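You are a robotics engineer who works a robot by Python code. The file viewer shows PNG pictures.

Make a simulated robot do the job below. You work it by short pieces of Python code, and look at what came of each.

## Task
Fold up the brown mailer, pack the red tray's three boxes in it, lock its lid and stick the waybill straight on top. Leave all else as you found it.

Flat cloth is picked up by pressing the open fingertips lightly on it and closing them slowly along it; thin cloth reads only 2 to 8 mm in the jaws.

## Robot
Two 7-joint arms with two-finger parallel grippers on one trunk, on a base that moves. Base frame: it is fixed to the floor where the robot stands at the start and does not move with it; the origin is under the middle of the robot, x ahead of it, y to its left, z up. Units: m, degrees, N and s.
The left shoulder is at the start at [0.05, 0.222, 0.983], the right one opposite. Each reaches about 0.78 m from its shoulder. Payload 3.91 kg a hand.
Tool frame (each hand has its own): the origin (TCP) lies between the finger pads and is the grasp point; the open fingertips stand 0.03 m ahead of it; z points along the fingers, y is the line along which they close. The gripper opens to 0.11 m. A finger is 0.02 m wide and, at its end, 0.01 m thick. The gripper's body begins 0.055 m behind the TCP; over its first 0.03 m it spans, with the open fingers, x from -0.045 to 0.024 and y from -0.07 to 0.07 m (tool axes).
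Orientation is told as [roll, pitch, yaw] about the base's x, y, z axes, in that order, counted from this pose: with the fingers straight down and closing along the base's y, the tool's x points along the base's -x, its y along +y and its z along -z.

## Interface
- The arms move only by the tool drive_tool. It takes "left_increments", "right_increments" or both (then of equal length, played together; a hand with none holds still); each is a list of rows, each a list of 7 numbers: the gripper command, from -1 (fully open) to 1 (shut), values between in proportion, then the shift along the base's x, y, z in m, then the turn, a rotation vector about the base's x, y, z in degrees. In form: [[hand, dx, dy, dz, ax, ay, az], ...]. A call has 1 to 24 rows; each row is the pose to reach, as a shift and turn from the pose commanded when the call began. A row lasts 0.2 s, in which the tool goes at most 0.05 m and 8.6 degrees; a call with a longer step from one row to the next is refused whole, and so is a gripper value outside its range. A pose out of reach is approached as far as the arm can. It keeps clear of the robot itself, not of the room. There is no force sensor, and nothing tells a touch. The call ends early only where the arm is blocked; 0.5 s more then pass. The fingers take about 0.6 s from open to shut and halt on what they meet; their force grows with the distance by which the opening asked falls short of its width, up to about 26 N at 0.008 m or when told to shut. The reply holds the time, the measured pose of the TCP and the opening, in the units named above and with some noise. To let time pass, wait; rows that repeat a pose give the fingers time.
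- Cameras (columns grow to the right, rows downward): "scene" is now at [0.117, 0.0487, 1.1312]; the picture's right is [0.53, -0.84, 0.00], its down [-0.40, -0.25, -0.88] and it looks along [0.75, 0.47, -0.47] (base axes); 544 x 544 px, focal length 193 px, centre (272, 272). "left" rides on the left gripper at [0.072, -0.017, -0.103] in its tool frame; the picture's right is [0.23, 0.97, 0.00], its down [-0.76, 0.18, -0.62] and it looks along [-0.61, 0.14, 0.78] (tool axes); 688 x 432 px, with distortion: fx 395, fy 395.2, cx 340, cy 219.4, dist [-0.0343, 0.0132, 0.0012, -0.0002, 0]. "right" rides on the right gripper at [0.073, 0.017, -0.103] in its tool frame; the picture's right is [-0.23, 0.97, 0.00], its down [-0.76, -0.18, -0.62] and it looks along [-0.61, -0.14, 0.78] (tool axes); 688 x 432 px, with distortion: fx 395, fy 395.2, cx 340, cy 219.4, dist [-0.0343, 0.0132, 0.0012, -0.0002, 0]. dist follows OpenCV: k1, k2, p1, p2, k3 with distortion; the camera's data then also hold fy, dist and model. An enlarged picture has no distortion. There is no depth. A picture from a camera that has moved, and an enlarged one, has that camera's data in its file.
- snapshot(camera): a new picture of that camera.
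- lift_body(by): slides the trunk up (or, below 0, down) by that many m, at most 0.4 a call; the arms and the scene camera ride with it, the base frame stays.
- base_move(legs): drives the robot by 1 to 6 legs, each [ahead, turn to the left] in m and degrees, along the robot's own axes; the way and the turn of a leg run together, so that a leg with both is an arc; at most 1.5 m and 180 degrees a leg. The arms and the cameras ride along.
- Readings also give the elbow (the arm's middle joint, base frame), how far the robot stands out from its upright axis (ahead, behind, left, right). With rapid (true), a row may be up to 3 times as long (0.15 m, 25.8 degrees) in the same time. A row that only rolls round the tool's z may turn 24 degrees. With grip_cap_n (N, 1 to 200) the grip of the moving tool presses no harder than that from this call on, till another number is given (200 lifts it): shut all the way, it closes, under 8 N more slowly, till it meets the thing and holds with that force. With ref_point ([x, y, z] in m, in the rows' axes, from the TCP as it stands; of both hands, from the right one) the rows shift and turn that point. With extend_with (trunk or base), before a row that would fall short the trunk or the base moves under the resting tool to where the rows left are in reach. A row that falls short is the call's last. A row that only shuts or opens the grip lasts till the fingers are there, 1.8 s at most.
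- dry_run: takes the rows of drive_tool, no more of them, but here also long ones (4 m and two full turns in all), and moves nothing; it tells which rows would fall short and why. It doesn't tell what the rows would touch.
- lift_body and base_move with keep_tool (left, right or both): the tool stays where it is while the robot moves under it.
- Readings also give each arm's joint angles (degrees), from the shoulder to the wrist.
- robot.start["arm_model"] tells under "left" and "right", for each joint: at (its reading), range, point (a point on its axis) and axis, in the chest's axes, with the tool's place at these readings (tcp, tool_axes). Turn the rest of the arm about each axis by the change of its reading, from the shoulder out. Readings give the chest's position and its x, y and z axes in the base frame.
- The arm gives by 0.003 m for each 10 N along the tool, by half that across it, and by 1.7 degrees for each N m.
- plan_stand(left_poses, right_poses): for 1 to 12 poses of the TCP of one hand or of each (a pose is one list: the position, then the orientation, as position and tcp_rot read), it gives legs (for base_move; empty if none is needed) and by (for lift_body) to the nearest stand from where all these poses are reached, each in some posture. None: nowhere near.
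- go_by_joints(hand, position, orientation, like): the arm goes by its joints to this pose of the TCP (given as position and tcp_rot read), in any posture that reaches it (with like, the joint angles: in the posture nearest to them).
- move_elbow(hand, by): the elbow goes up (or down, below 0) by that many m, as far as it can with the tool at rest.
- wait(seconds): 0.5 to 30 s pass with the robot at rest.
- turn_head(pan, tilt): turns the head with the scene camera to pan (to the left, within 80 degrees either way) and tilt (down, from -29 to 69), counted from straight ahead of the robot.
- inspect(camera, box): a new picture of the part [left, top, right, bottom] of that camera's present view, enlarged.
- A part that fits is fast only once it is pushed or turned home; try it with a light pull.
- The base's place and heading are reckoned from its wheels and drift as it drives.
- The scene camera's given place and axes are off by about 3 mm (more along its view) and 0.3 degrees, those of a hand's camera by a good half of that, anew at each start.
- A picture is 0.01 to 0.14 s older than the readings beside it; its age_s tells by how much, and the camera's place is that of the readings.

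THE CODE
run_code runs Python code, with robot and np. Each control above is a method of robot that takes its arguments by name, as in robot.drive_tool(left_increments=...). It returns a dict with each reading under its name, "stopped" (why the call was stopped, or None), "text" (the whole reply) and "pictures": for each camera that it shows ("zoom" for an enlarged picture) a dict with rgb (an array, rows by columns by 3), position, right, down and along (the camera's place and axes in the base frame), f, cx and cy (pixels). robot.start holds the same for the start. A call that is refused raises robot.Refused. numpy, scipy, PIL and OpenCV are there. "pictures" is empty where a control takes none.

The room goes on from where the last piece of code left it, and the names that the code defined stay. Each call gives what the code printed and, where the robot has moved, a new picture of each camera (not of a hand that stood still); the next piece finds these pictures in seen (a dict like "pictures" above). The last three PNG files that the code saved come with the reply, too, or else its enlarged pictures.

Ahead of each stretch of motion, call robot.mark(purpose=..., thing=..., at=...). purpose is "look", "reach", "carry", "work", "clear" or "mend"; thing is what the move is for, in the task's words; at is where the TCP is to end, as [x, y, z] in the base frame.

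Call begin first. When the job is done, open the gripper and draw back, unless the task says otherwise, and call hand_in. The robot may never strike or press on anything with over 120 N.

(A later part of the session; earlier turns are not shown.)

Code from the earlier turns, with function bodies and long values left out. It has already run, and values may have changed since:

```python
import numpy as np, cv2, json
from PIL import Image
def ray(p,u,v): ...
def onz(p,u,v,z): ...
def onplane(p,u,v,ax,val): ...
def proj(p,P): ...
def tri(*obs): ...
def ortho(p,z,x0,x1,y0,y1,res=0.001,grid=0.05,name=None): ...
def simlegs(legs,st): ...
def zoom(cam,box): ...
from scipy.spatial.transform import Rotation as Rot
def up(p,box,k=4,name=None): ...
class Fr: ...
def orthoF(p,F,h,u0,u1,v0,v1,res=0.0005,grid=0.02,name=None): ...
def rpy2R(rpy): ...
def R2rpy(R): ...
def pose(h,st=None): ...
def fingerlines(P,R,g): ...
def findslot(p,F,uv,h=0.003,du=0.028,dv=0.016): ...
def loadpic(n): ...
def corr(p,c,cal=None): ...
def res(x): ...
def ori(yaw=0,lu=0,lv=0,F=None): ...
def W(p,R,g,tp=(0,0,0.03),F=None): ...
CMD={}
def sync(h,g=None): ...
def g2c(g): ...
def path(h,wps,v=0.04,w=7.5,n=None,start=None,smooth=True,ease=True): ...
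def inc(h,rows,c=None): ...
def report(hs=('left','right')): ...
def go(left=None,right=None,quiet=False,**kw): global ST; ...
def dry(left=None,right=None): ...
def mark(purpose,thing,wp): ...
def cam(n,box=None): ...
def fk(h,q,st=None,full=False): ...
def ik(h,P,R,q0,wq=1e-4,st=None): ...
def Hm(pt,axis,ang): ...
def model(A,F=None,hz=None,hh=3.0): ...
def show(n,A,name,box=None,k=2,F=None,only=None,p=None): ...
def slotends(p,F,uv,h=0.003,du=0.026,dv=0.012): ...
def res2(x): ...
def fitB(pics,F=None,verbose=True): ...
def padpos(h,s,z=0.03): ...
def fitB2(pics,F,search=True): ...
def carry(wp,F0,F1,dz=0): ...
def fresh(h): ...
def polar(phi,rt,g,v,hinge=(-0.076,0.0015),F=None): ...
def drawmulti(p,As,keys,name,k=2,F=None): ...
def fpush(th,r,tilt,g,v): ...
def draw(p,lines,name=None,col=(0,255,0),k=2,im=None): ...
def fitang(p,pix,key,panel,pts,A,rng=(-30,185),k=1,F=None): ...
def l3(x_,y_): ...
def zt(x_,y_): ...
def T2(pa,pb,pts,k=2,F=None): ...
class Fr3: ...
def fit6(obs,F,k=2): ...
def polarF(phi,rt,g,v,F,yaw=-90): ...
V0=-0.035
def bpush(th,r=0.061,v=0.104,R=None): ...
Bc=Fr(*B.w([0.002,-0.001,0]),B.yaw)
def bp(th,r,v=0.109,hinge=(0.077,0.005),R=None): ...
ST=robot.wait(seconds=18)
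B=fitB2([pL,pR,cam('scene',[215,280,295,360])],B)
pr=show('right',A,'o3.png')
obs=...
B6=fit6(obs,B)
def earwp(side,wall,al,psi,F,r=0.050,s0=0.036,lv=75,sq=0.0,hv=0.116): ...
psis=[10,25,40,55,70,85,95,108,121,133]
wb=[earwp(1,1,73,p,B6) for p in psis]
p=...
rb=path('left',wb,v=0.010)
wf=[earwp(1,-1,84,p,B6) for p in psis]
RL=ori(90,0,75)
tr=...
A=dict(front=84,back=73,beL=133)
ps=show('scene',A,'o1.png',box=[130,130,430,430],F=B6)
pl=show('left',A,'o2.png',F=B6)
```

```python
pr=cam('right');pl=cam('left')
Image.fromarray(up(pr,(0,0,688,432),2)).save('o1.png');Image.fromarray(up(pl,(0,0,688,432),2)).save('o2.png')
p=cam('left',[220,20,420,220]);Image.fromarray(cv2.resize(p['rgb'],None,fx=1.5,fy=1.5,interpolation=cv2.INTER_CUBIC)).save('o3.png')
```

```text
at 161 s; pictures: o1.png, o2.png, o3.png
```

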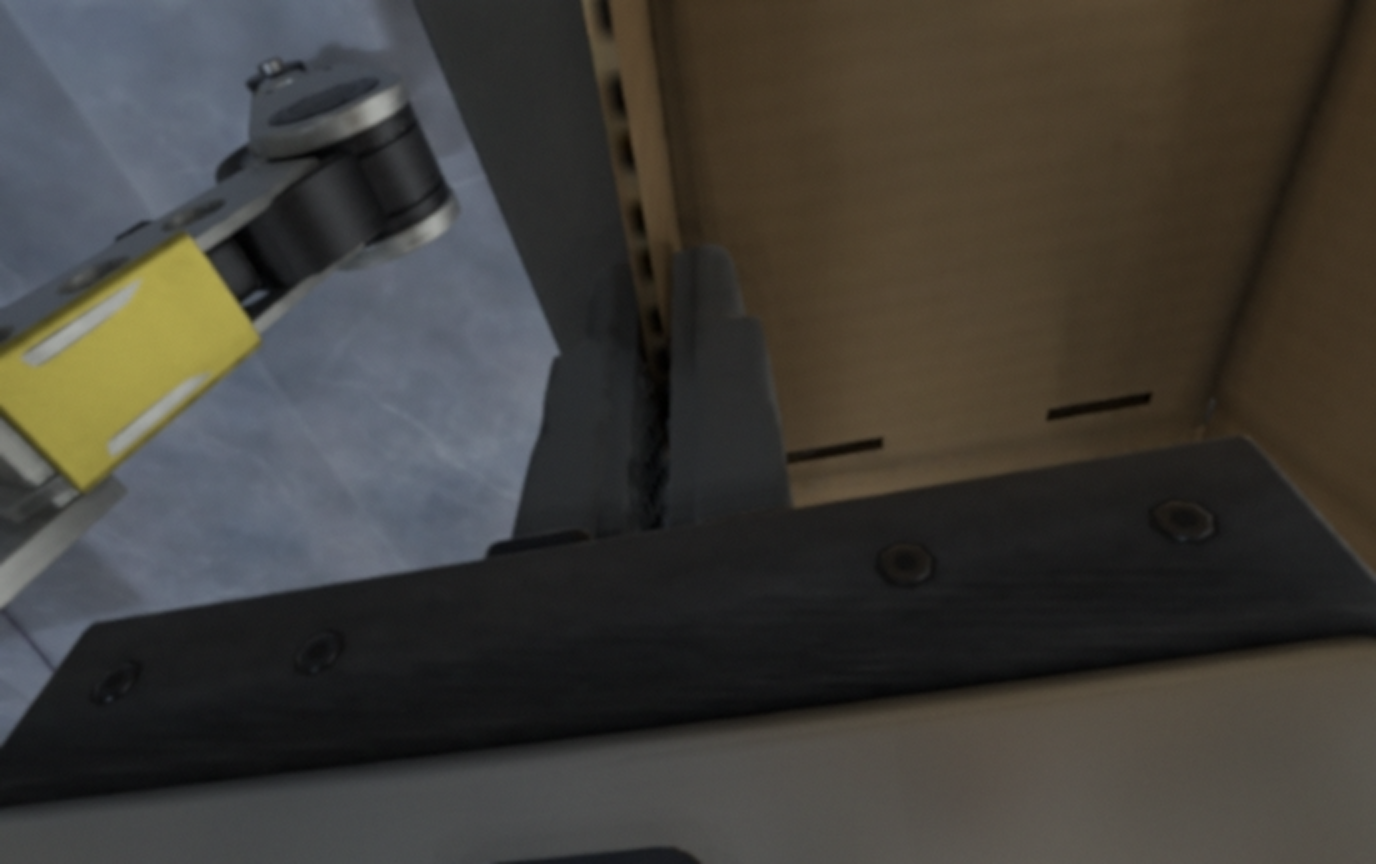

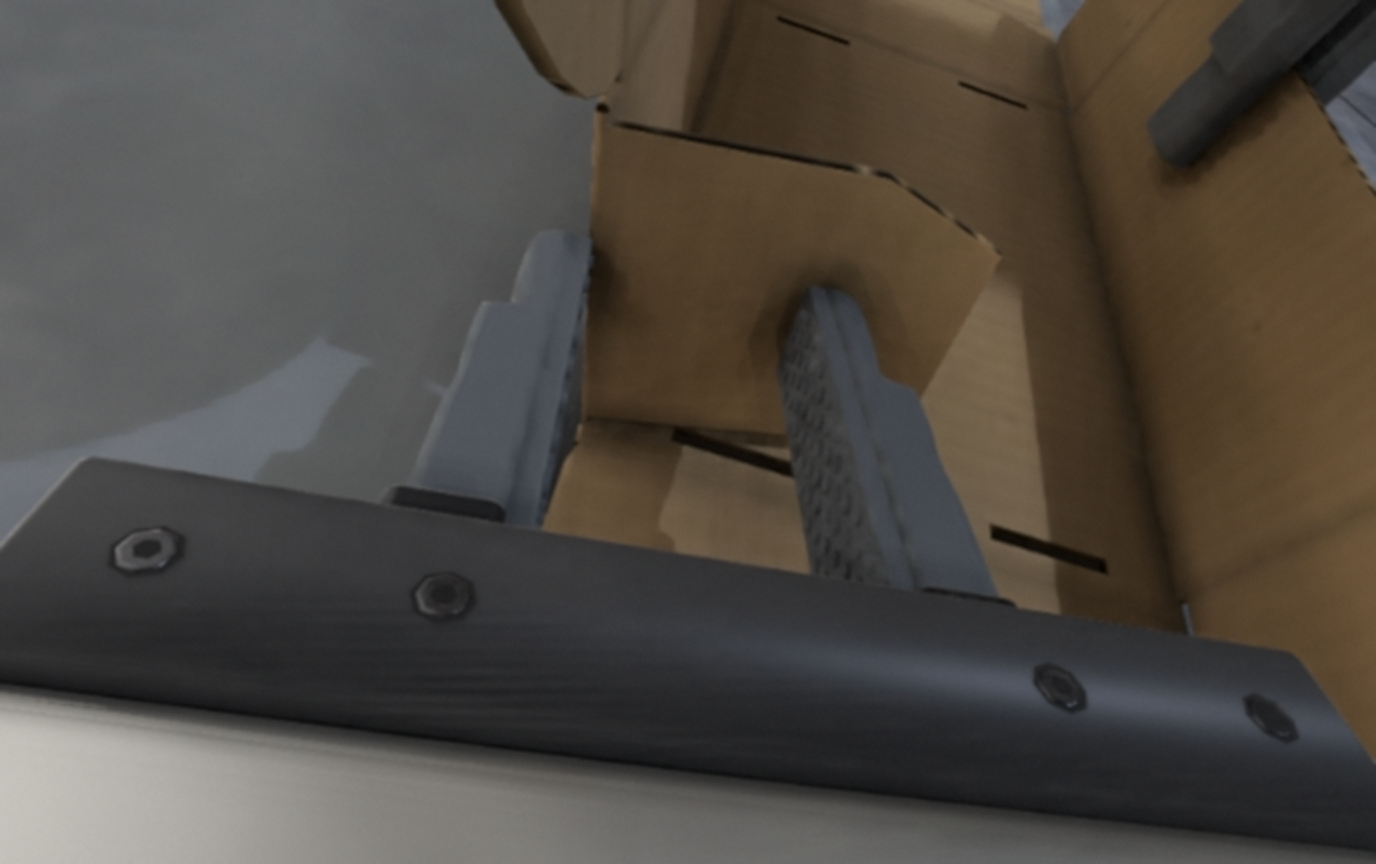

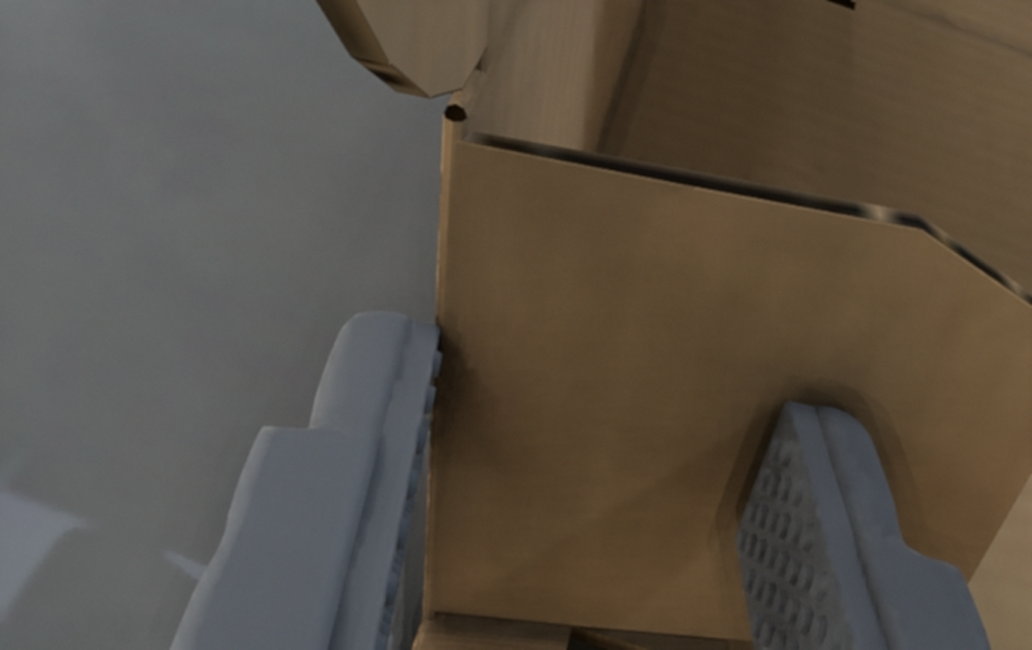

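```python
obs=[(pl,(56,111.2,3),(674,434)),(pl,(-25,111.2,3),(992,532)),(pl,(-56,111.2,3),(1106,566)),(pl,(56,-111.2,3),(779,18)),(pl,(25,-111.2,3),(849,42)),(pl,(-25,-111.2,3),(959,84)),(pl,(-56,-111.2,3),(1026,106)),
(pr,(-25,-111.2,3),(883,442)),(pr,(25,-111.2,3),(1048,415)),(pr,(56,-111.2,3),(1151,398)),
(ps,(-73,285,3),(150,719)),(ps,(73,-285,3),(930,645)),(ps,(-73,-285,3),(990,826))]
B7=fit6(obs,B)
print(fitang(pl,(603,107),'back','back',[(153,116)],{},k=2,F=B7), fitang(ps,(405,191),'back','flap',[(387,117)],{},k=2,F=B7))
for al in (70,73,76): print(al,fitang(pl,(998,258),'beL','beL',[(137,188)],dict(back=al),k=2,F=B7))
A=dict(front=84,back=73,beL=100)
show('left',A,'o2.png',F=B7,p=pl)
for s in(1,-1):
    P,R=pose('left');print((B7.l(P+R@np.array([0,s*ST['left_finger_gap']/2,.03]))*1000).round(1))
```

```text
[-1.2  0.2 -1.3 -0.7 -1.  -0.6 -1.1  0.3 -0.6  0.2  0.7 -1.6  1.5 -0.9  2.5  1.6  2.9  0.8  2.3  0.4 -0.6  3.2 -4.3  1.2  1.   5.9]
origin [  5.3 -13.8   0.4] ypr [-7.   0.9  0.5]
[(83.5, 3.9)] [(82.5, 0.3)]
70 [(79.5, 7.4)]
73 [(82.5, 4.6)]
76 [(86.5, 2.4)]
[ 41.8 112.5  48. ]
[ 80.1 117.6  47.8]
at 161 s; pictures: o2.png
```

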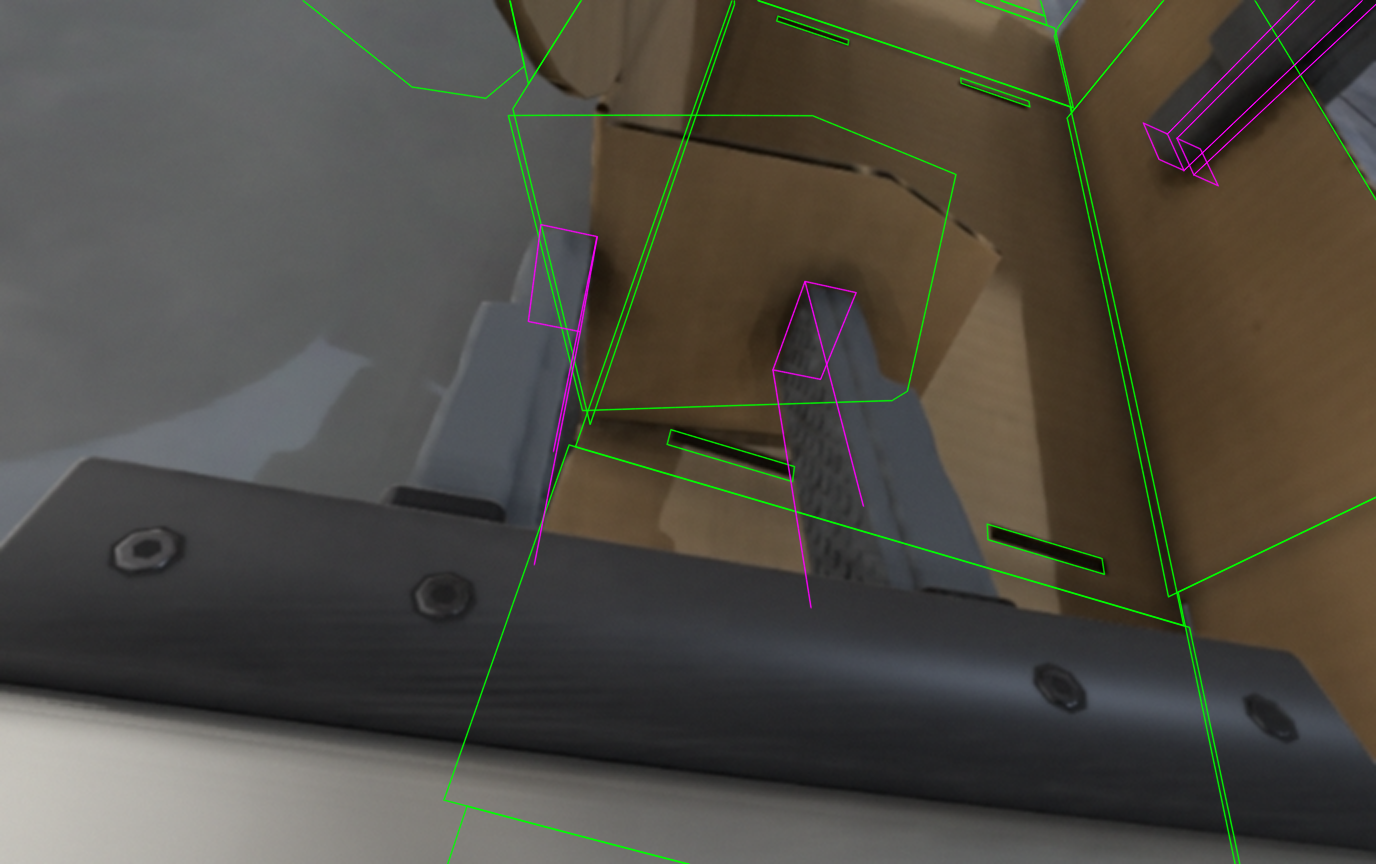

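```python
def yawed(F,deg,piv):
    Rz=Rot.from_euler('z',deg,degrees=True).as_matrix();p=F.w(piv)
    return Fr3(p+Rz@(F.o-p),Rz@F.R)
def earwp(side,wall,al,psi,F,r=0.062,s0=0.032,lv=77,cl=0.012,hv=0.116,F0=None):
    a_=np.radians(al);p_=np.radians(psi)
    k=np.clip((psi-70)/35,0,1)
    rr=r-0.008*k
    n=rr*np.sin(p_)-0.0015*np.cos(p_)-0.008*(1-k); a=rr*np.cos(p_)+0.0015*np.sin(p_)
    h=0.0015+s0*np.sin(a_)+max(n,0)*np.cos(a_)
    ui=0.076+s0*np.cos(a_)-n*np.sin(a_)
    uo=0.076+(h+0.0085)/np.tan(a_)+0.0015+cl
    if uo<ui: uo=ui
    R=ori(side*90,0,side*lv,F0 or F)
    return W([wall*(ui+uo)/2,side*(hv+a),h],R,uo-ui,F=F)
piv=[-0.08,-0.035,0]
Bl=yawed(B,-3,piv);Bm=yawed(B,-1.5,piv)
RL=ori(90,0,77)
w0=[W([0.083,0.108,0.048],RL,0.046),W([0.079,0.135,0.048],RL,0.05),earwp(1,1,76,50,B)]
w1=[earwp(1,1,77,65,Bm,F0=B),earwp(1,1,78,80,Bl,F0=B),earwp(1,1,77,95,Bl,F0=B),earwp(1,1,75,110,Bl,F0=B),earwp(1,1,73,122,Bl,cl=0.007,F0=B),earwp(1,1,73,132,Bl,cl=0.002,F0=B)]
for w in w0+w1: print((B.l(w[0]+w[1]@[0,0,.03])*1000).round(1),round(w[2]*1000,1))
mark('mend','left back ear of the mailer',w0[-1])
go(left=path('left',w0,v=0.016))
pl=show('left',dict(front=84,back=74,beL=55),'o2.png',F=B6)
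```

```text
[ 83. 108.  48.] 46.0
[ 79. 135.  48.] 50.0
[ 74.2 157.   41.9] 55.7
[ 73.8 139.6  43.4] 64.6
[ 74.1 120.   43.8] 69.6
[ 73.8 104.7  44.8] 71.1
[76.2 90.9 45.7] 69.2
[77.2 80.6 45.7] 60.3
[76.7 72.9 44.1] 49.6
left tip(box mm) [ 74.3 157.2  41.7] err(box mm) [ 0.1  0.2 -0.1] rot err [0.1 0.1 0. ] gap 0.0557 q [45.3, 44.5, -64.1, 66.9, -32.6, 68.0, -104.9]
right tip(box mm) [-78.9 -33.2  39.7] err(box mm) [0.9 2.7 0.4] rot err [-0.2 -0.1  0. ] gap 0.0023 q [100.2, 21.7, -118.1, 124.2, -102.3, 66.2, 14.5]
at 162 s; pictures: scene, left, o2.png
```

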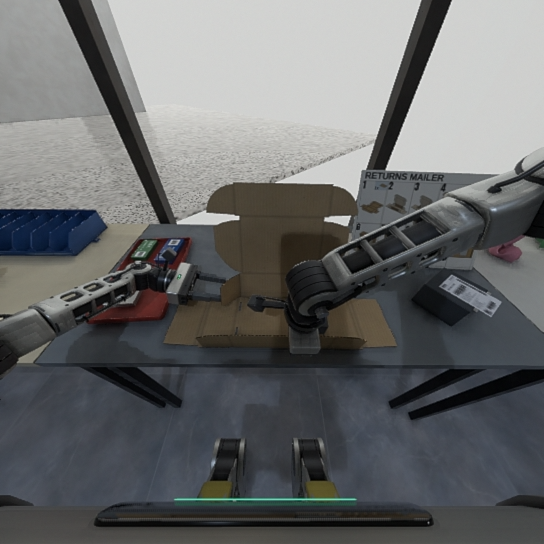

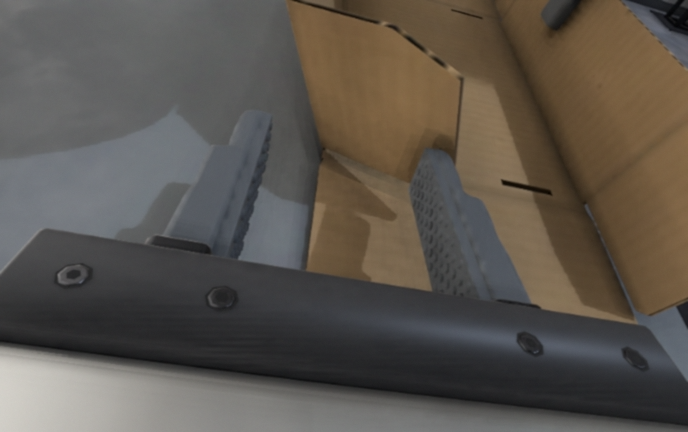

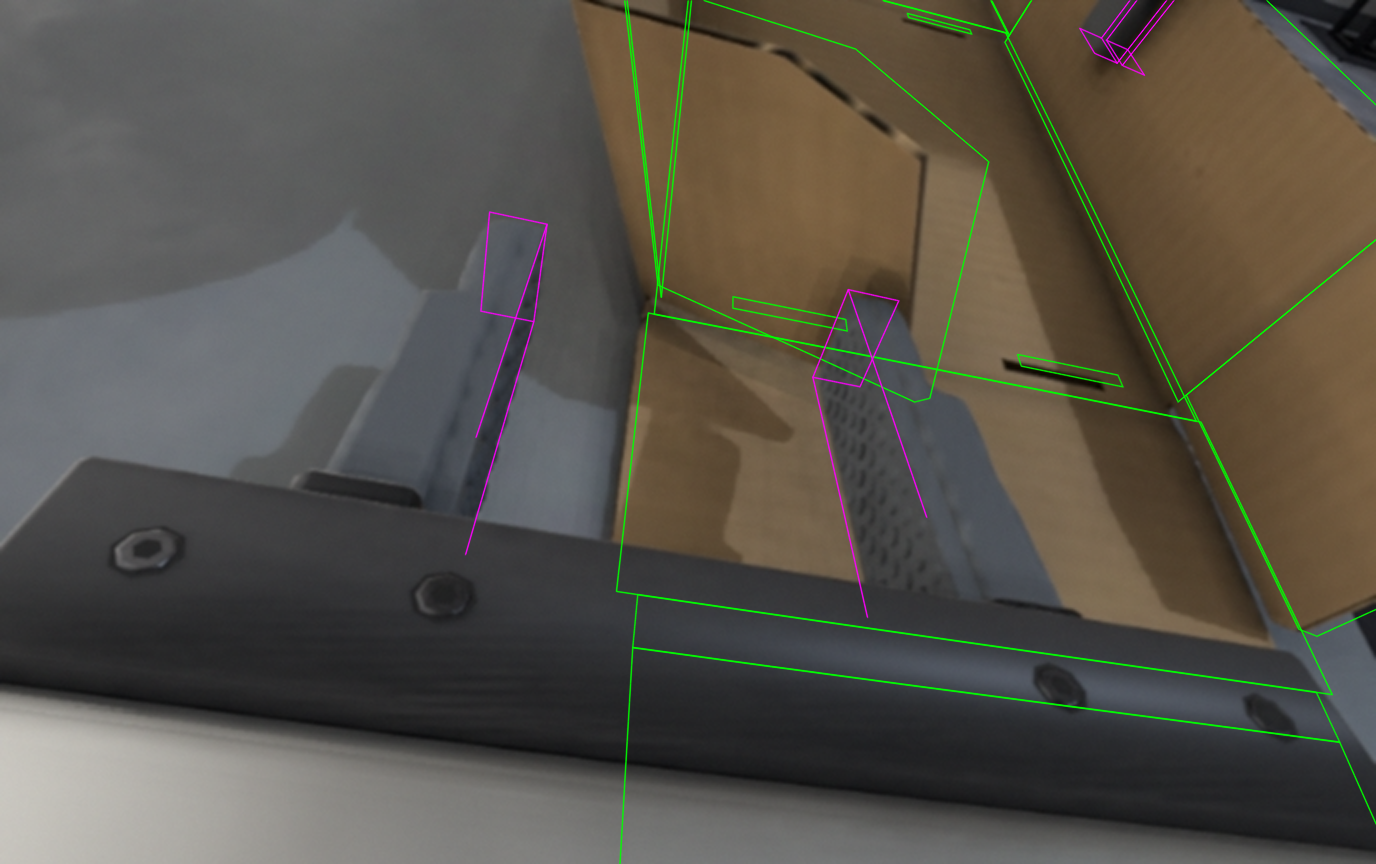

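```python
Bq=yawed(B6,-0.5,piv)
print(fitang(pl,(573,0),'back','back',[(100,116),(200,116)],{},k=2,F=Bq))
for al in (67,70,73): print(al,fitang(pl,(925,155),'beL','beL',[(137,188)],dict(back=al),k=2,F=Bq))
r_=0.059
w1=[earwp(1,1,74,65,Bm,r=r_,F0=B),earwp(1,1,75,80,Bl,r=r_,cl=0.014,F0=B),earwp(1,1,75,95,Bl,r=r_,cl=0.014,F0=B),earwp(1,1,73,110,Bl,r=r_,F0=B),earwp(1,1,71,122,Bl,r=r_,cl=0.007,F0=B),earwp(1,1,71,132,Bl,r=r_,cl=0.002,F0=B)]
mark('work','left back ear of the mailer',w1[-1])
go(left=path('left',w1,v=0.011))
ps=show('scene',dict(front=84,back=71,beL=130),'o1.png',box=[130,130,430,430],F=Bl);pl=show('left',dict(front=84,back=71,beL=130),'o2.png',F=Bl)
```

```text
[(67.0, 0.1)]
67 [(49.5, 3.3)]
70 [(48.5, 0.4)]
73 [(47.5, 4.2)]
left tip(box mm) [80.1 75.3 44.4] err(box mm) [0.5 0.5 0.1] rot err [ 0.3  0.2 -0.2] gap 0.048 q [47.5, 37.4, -67.7, 70.6, -35.3, 57.8, -100.4]
right tip(box mm) [-78.7 -33.7  39.6] err(box mm) [1.  2.3 0.3] rot err [-0.3 -0.1 -0.4] gap 0.0023 q [100.1, 21.6, -118.2, 124.1, -102.4, 66.3, 14.7]
at 164 s; pictures: scene, left, o1.png, o2.png
```

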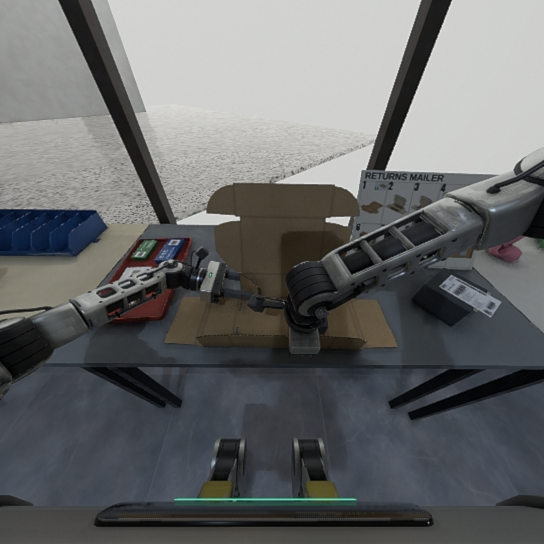

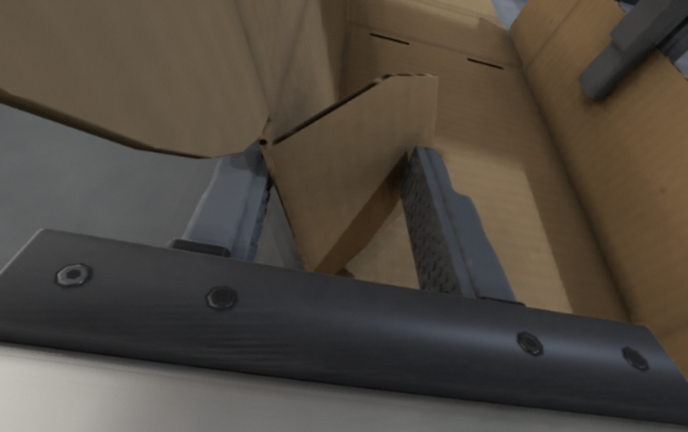

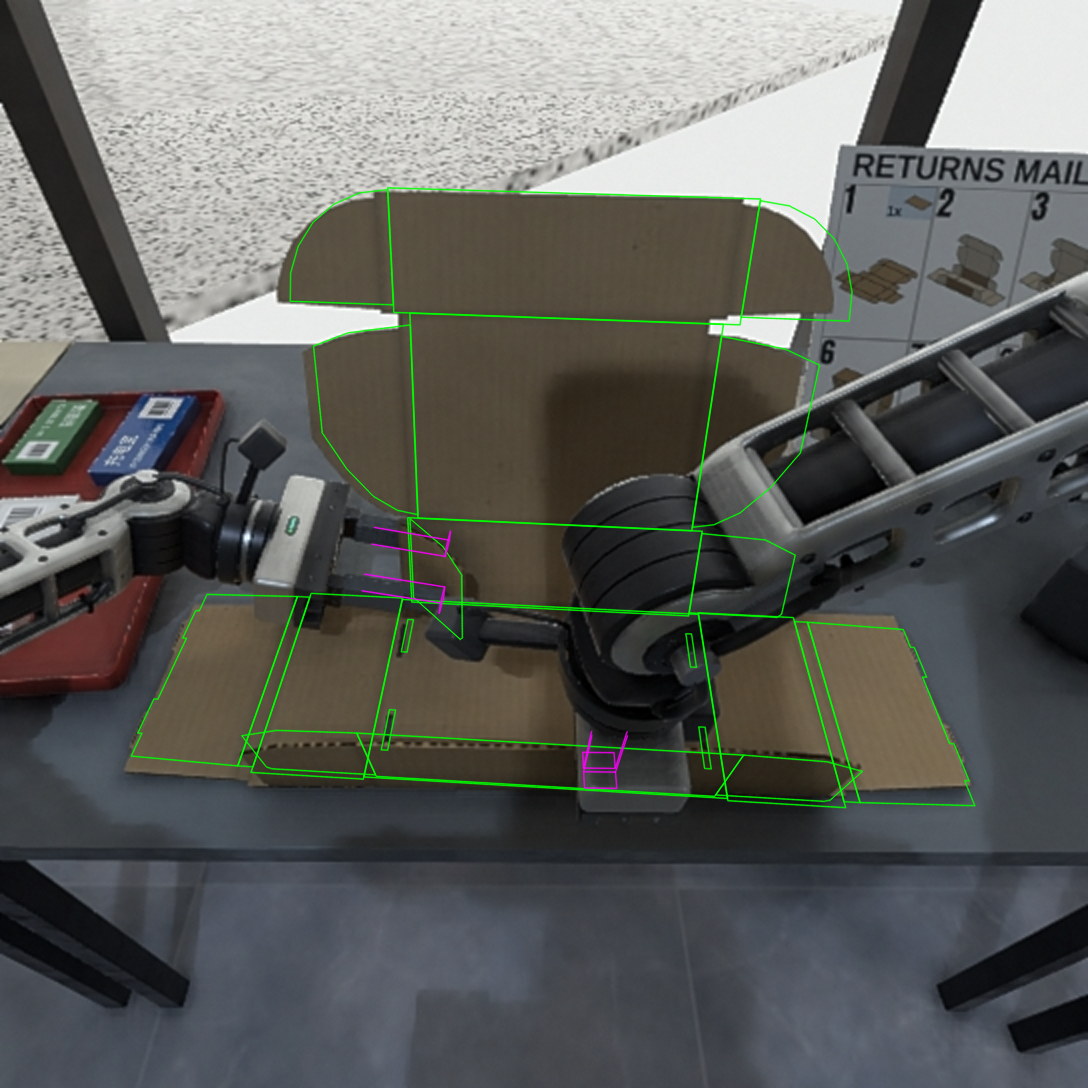

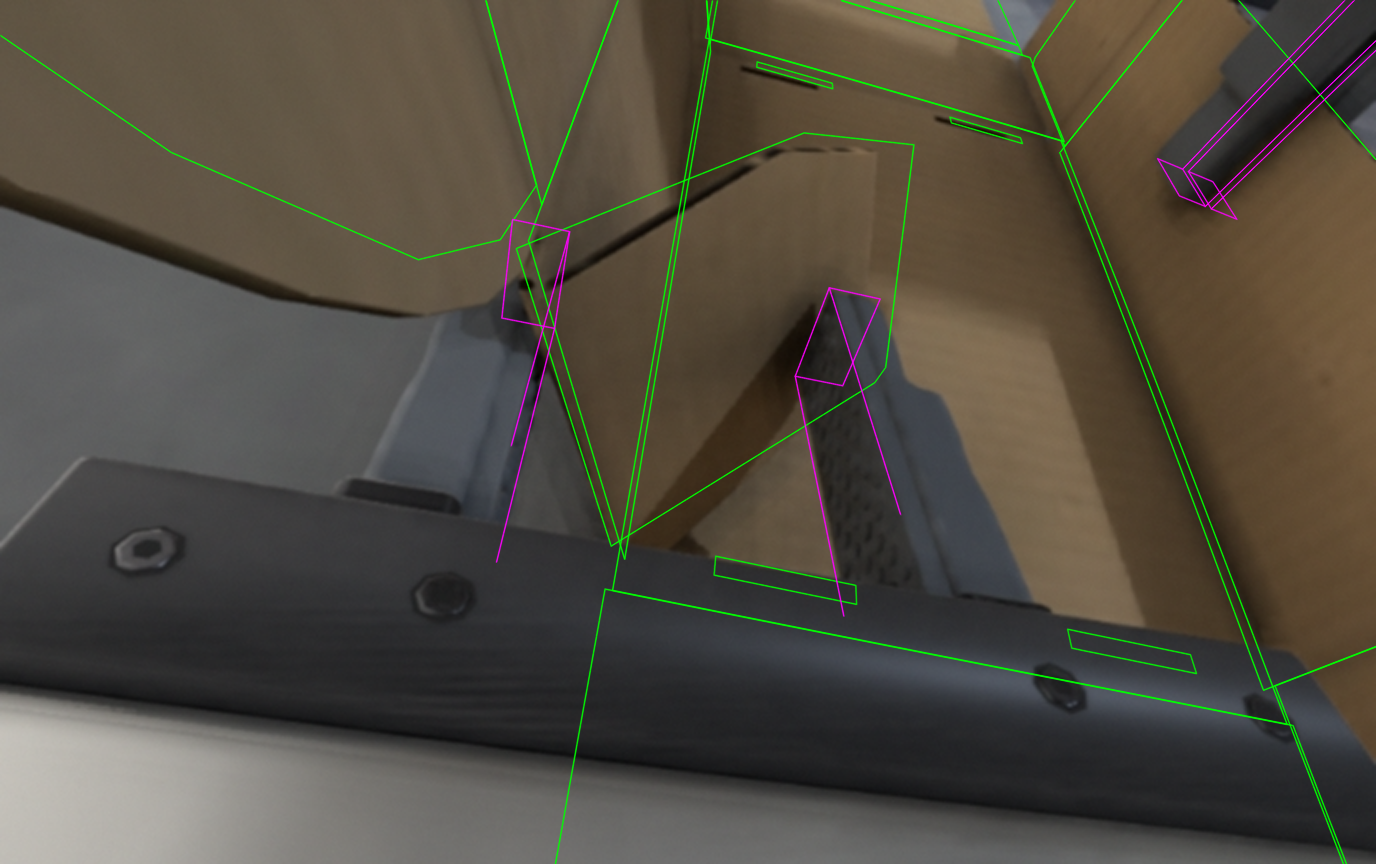

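```python
for al in (66,69): print(al,fitang(pl,(877,154),'beL','beL',[(137,188)],dict(back=al),k=2,F=B))
mark('work','left back ear of the mailer (holding the crease)',CMD['left'])
ST=robot.wait(seconds=9)
RL=ori(90,0,77)
tr=[W([0.072,0.11,0.046],RL,0.055),W([0.06,0.16,0.05],RL,0.05),W([0.02,0.2,0.056],RL,0.02),W([-0.06,0.207,0.05],RL,0),W([-0.098,0.198,0.042],RL,0),W([-0.098,0.178,0.039],RL,0)]
psis=[8,22,37,52,67,82,97,110,122,133]
wf=[earwp(1,-1,84,p,B,r=0.060,s0=0.035,cl=0.009) for p in psis]
mark('reach','left front ear of the mailer',tr[-1])
go(left=path('left',tr,v=[0.03,0.035,0.04,0.04,0.03,0.02]),quiet=True)
pl0=cam('left')
mark('work','left front ear of the mailer',wf[-1])
go(left=path('left',wf,v=0.013))
A=dict(front=84,back=69,beL=78,feL=133)
ps=show('scene',A,'o1.png',box=[130,130,430,430]);pl=show('left',A,'o2.png');show('left',dict(A,feL=0),'o3.png',p=pl0);
```

```text
66 [(135.5, 2.8)]
69 [(138.5, 2.0)]
left tip(box mm) [-66.7  82.9  41.1] err(box mm) [-0.6  1.3  0.8] rot err [0.1 0.1 0.2] gap 0.0513 q [31.6, 57.7, -68.8, 106.1, -34.2, 39.6, -105.1]
right tip(box mm) [-78.9 -33.5  39.7] err(box mm) [0.9 2.4 0.4] rot err [-0.2 -0.   0. ] gap 0.0023 q [100.2, 21.7, -118.2, 124.2, -102.4, 66.2, 14.5]
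at 178 s; pictures: scene, left, o1.png, o2.png, o3.png
```

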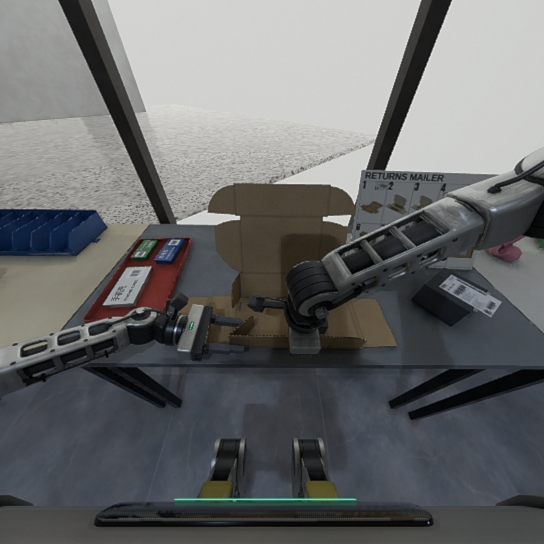

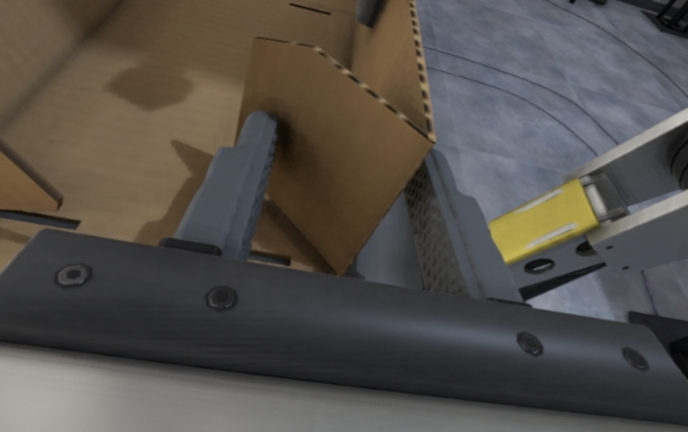

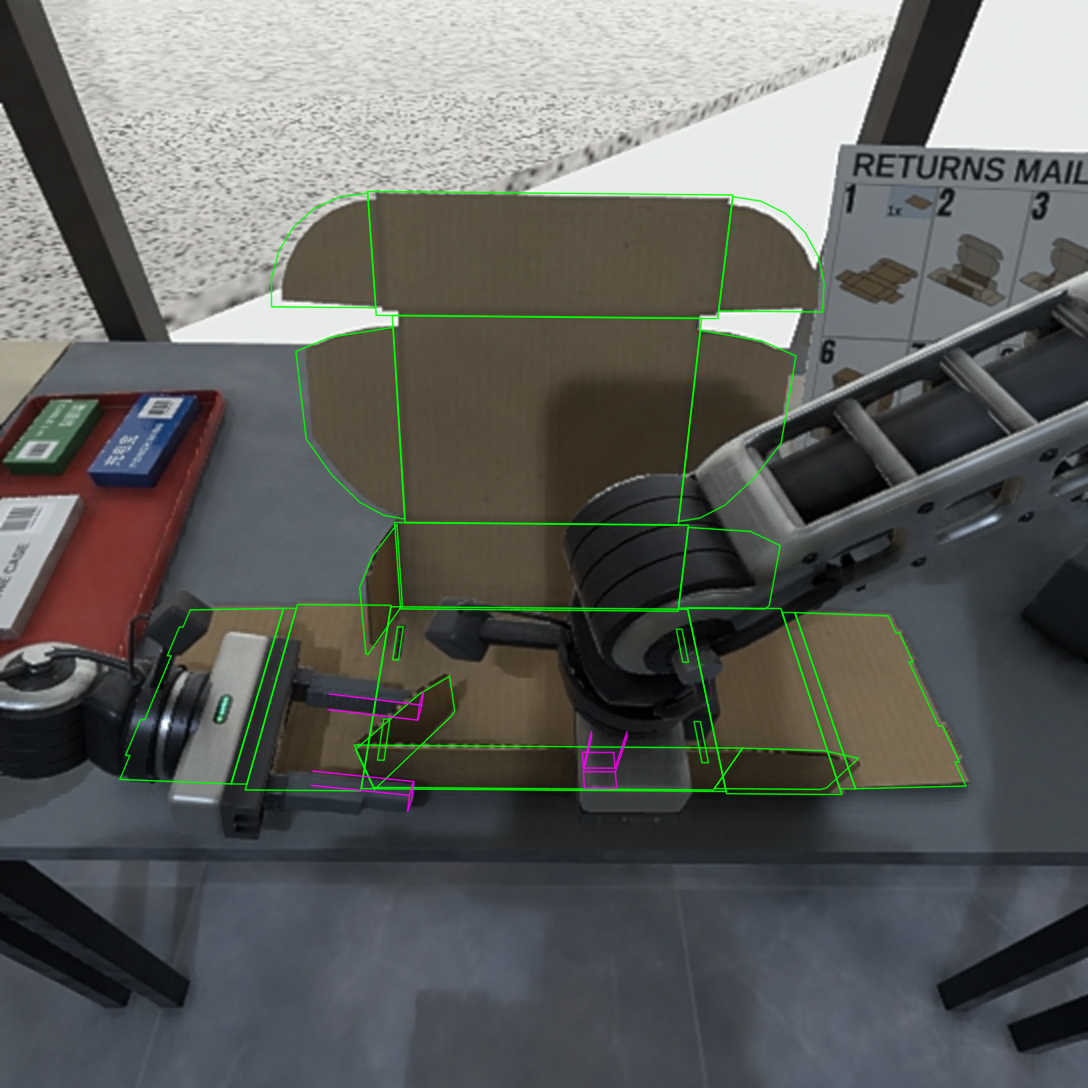

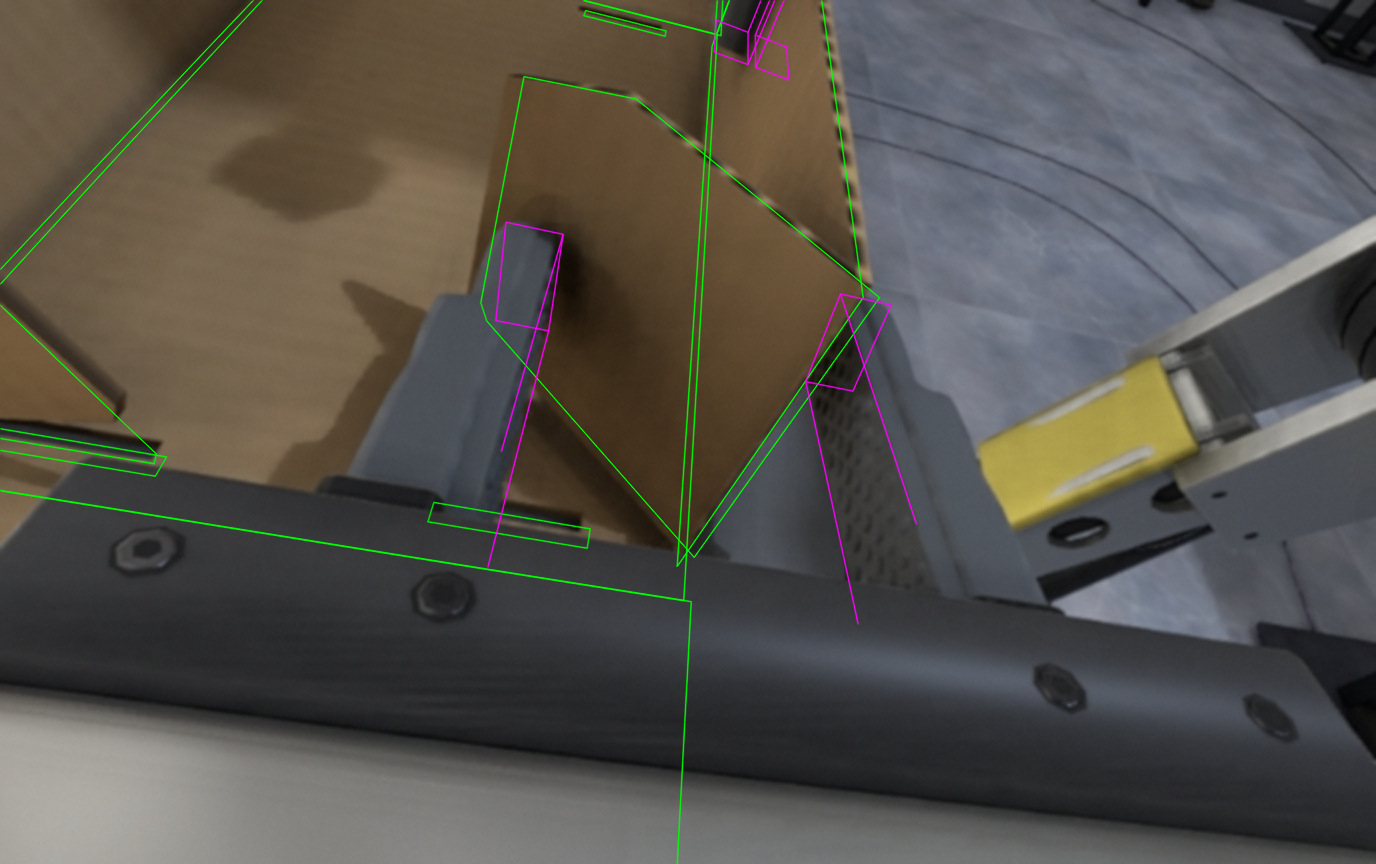

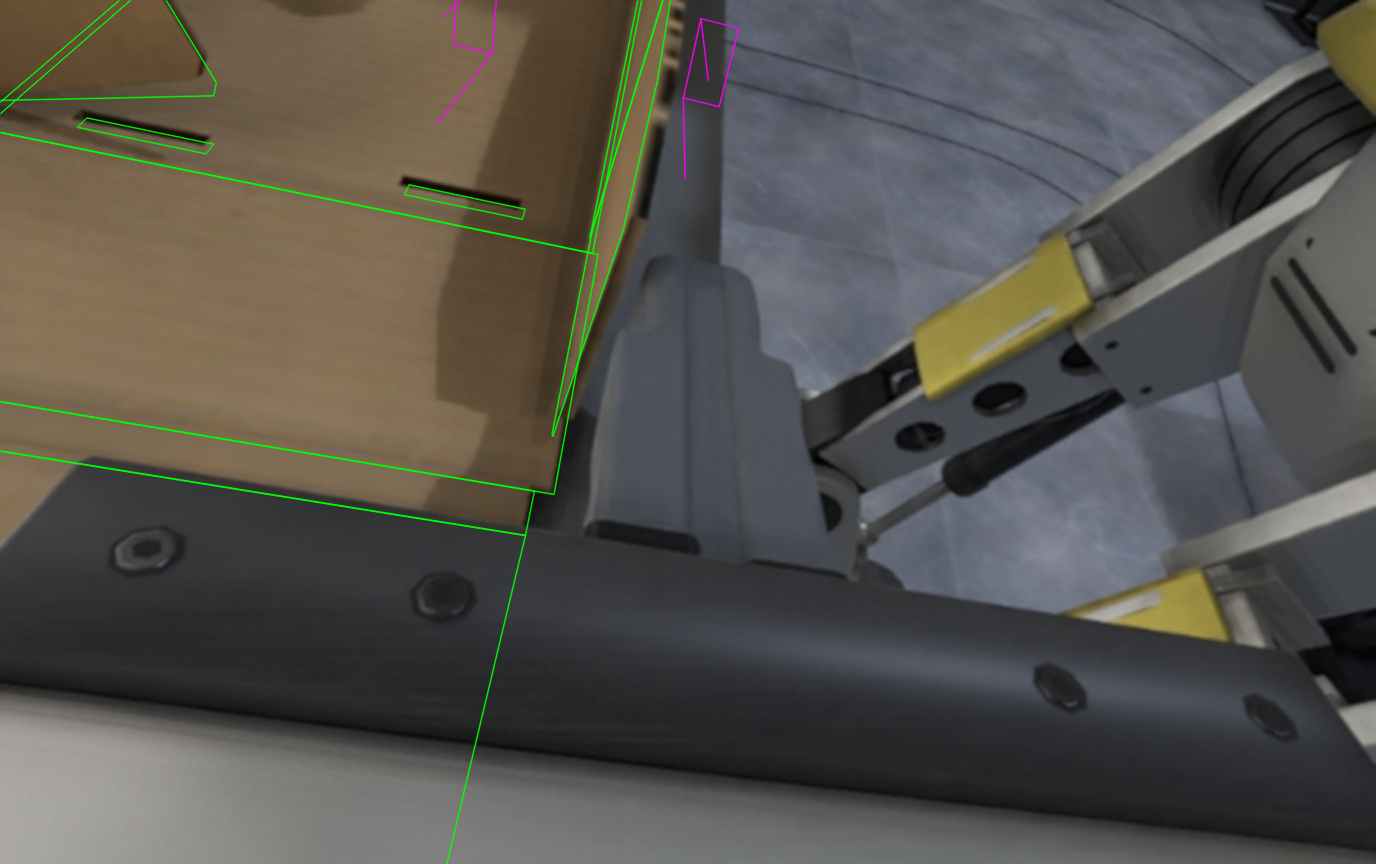

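```python
mark('work','left front ear of the mailer (holding the crease)',CMD['left'])
ST=robot.wait(seconds=8)
R52=ori(90,0,52)
wl=[W([-0.062,0.125,0.043],RL,0.056),W([-0.055,0.18,0.046],ori(90,0,70),0.04),W([-0.03,0.27,0.04],ori(90,0,57),0.005),W([-0.018,0.307,0.026],R52,0)]
rl=path('left',wl,v=[0.03,0.04,0.04,0.025])
def rolled(wp,deg,dz,piv):
    Rr=Rot.from_rotvec(B.R[:,0]*np.radians(deg)).as_matrix();p=B.w(piv)
    return (p+Rr@(wp[0]-p)+[0,0,dz],Rr@wp[1],wp[2])
wr0=polarF(75,0.038,0,V0,Bc)
wr=rolled(wr0,3.5,0.030,[-0.08,-0.035,0])
rr=[CMD['right']]*(len(rl)-1)+path('right',[wr],v=0.009,w=3)
print(len(rl),len(rr));dry(left=rl,right=rr)
mark('reach','left side flap of the mailer',wl[-1])
go(left=rl,right=rr)
ps=cam('scene',[130,130,430,430]);pl=cam('left');pr=cam('right')
Image.fromarray(up(ps,(0,0,544,544),2)).save('o1.png');Image.fromarray(up(pl,(0,0,688,432),2)).save('o2.png')
```

```text
7 10
every row is in reach
left tip(box mm) [-16.2 306.   28.2] err(box mm) [ 1.8 -1.   2.2] rot err [-0.   0.1  0.2] gap 0.0 q [43.6, 73.6, -67.3, 88.4, -45.1, 65.5, -99.8]
right tip(box mm) [-85.4 -36.4  69.4] err(box mm) [0.5 1.8 1.4] rot err [ 0.   0.3 -0.1] gap 0.0023 q [103.5, 24.5, -117.3, 134.5, -112.5, 68.4, 25.4]
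at 188 s; pictures: scene, right, left, o1.png, o2.png
```

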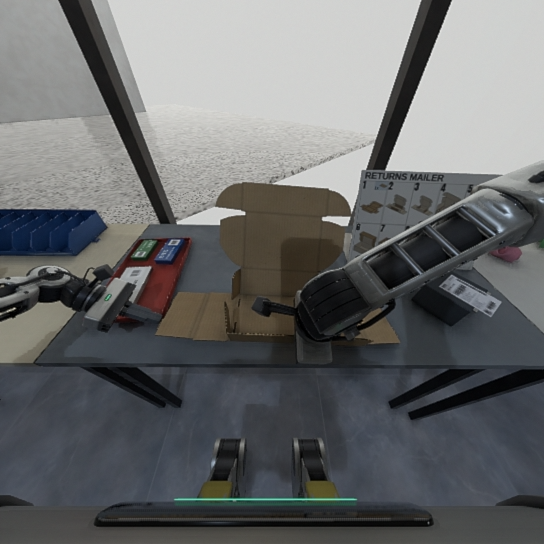

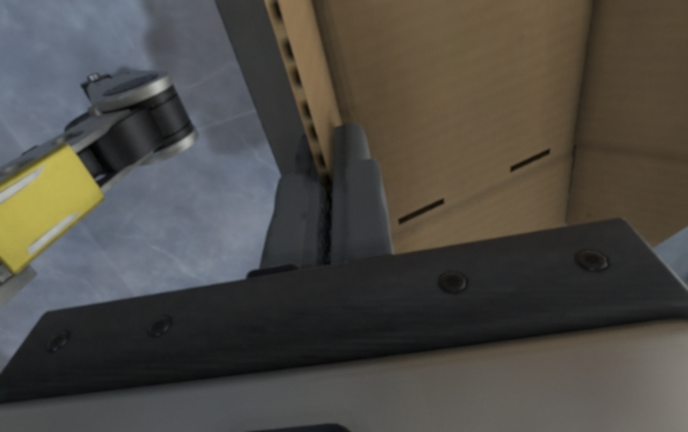

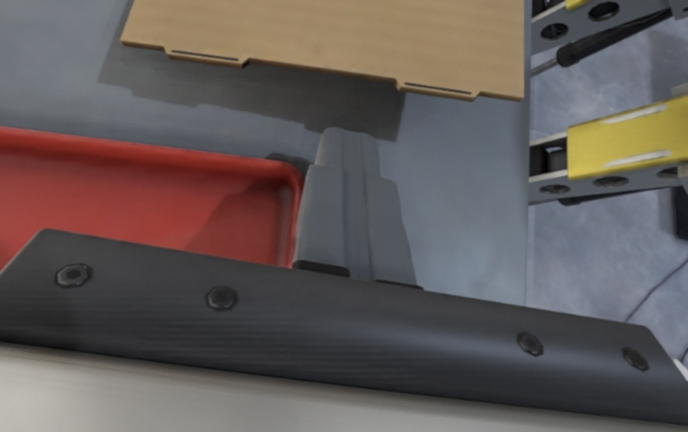

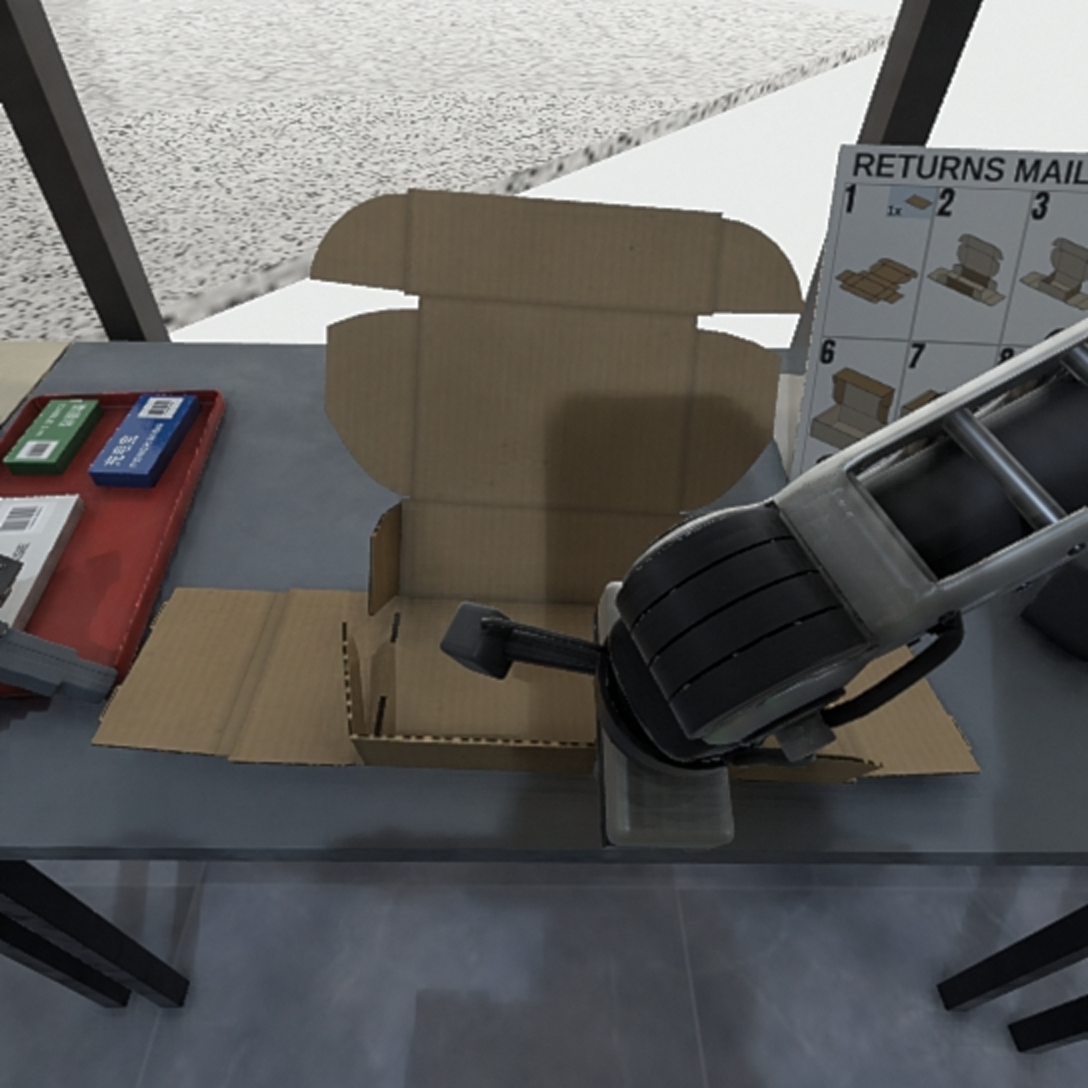

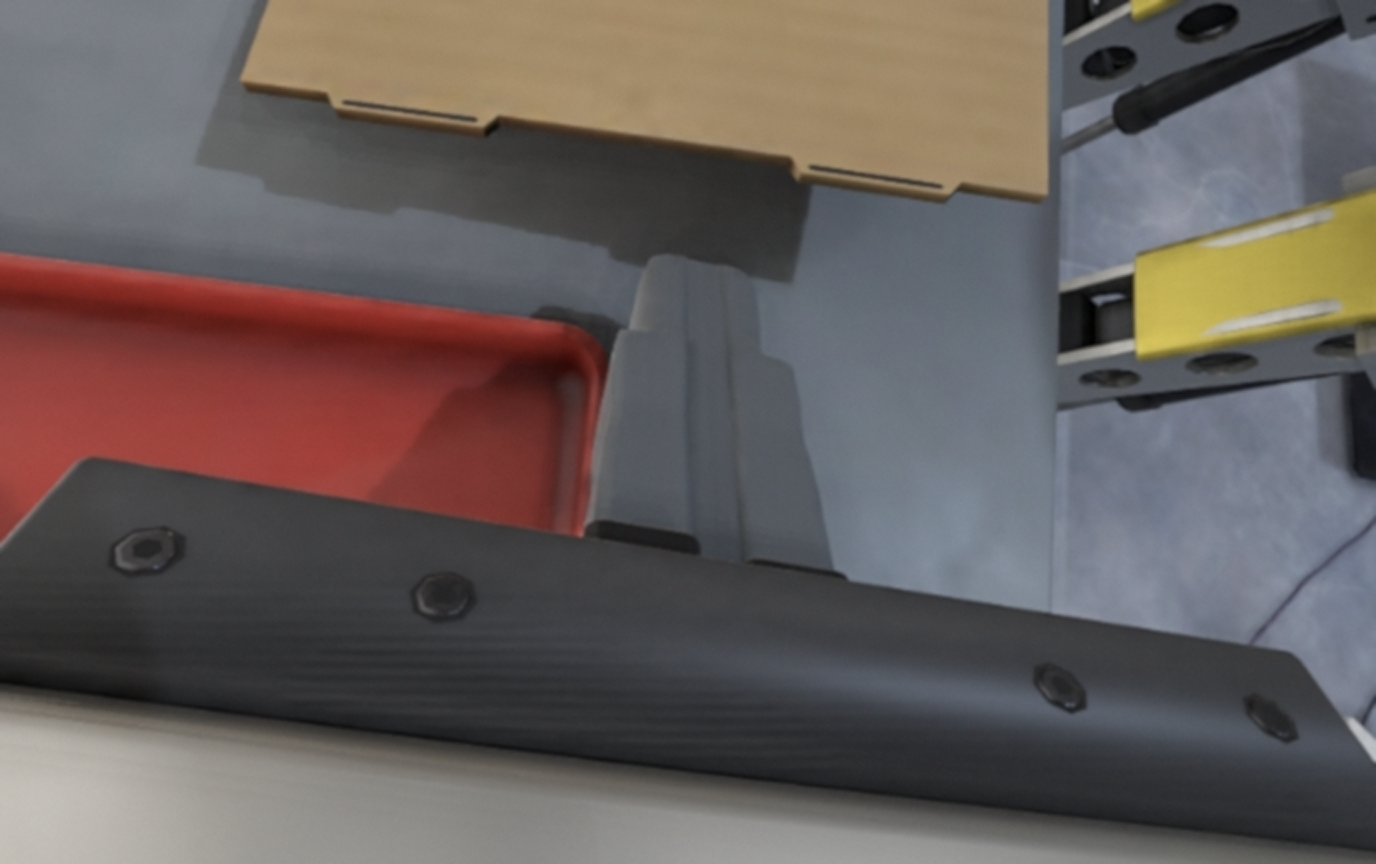

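```python
o=T2(pl,ps,{'backcorner':((243,80),(176,588)),'frontcorner':((1047,194),(93,742))})
for px in[(243,80),(498,117),(793,157),(1047,194)]:
    for h in(0.03,0.04,0.05): print(px,h,(B.l(onz(pl,(px[0]+.5)/2-.5,(px[1]+.5)/2-.5,B.o[2]+h))*1000).round(1))
```

```text
backcorner [ 68.5 285.1  33.7] 0.1
frontcorner [-70.6 282.8  53. ] 0.8
(243, 80) 0.03 [ 70.3 282.8  30. ]
(243, 80) 0.04 [ 65.2 289.1  40. ]
(243, 80) 0.05 [ 60.1 295.4  50. ]
(498, 117) 0.03 [ 25.8 278.6  30. ]
(498, 117) 0.04 [ 24.1 285.2  40. ]
(498, 117) 0.05 [ 22.3 291.8  50. ]
(793, 157) 0.03 [-31.  272.1  30. ]
(793, 157) 0.04 [-28.5 279.2  40. ]
(793, 157) 0.05 [-26.  286.3  50. ]
(1047, 194) 0.03 [-86.6 265.9  30. ]
(1047, 194) 0.04 [-79.9 273.5  40. ]
(1047, 194) 0.05 [-73.2 281.1  50. ]
at 188 s; pictures: none, as the robot has not moved
```

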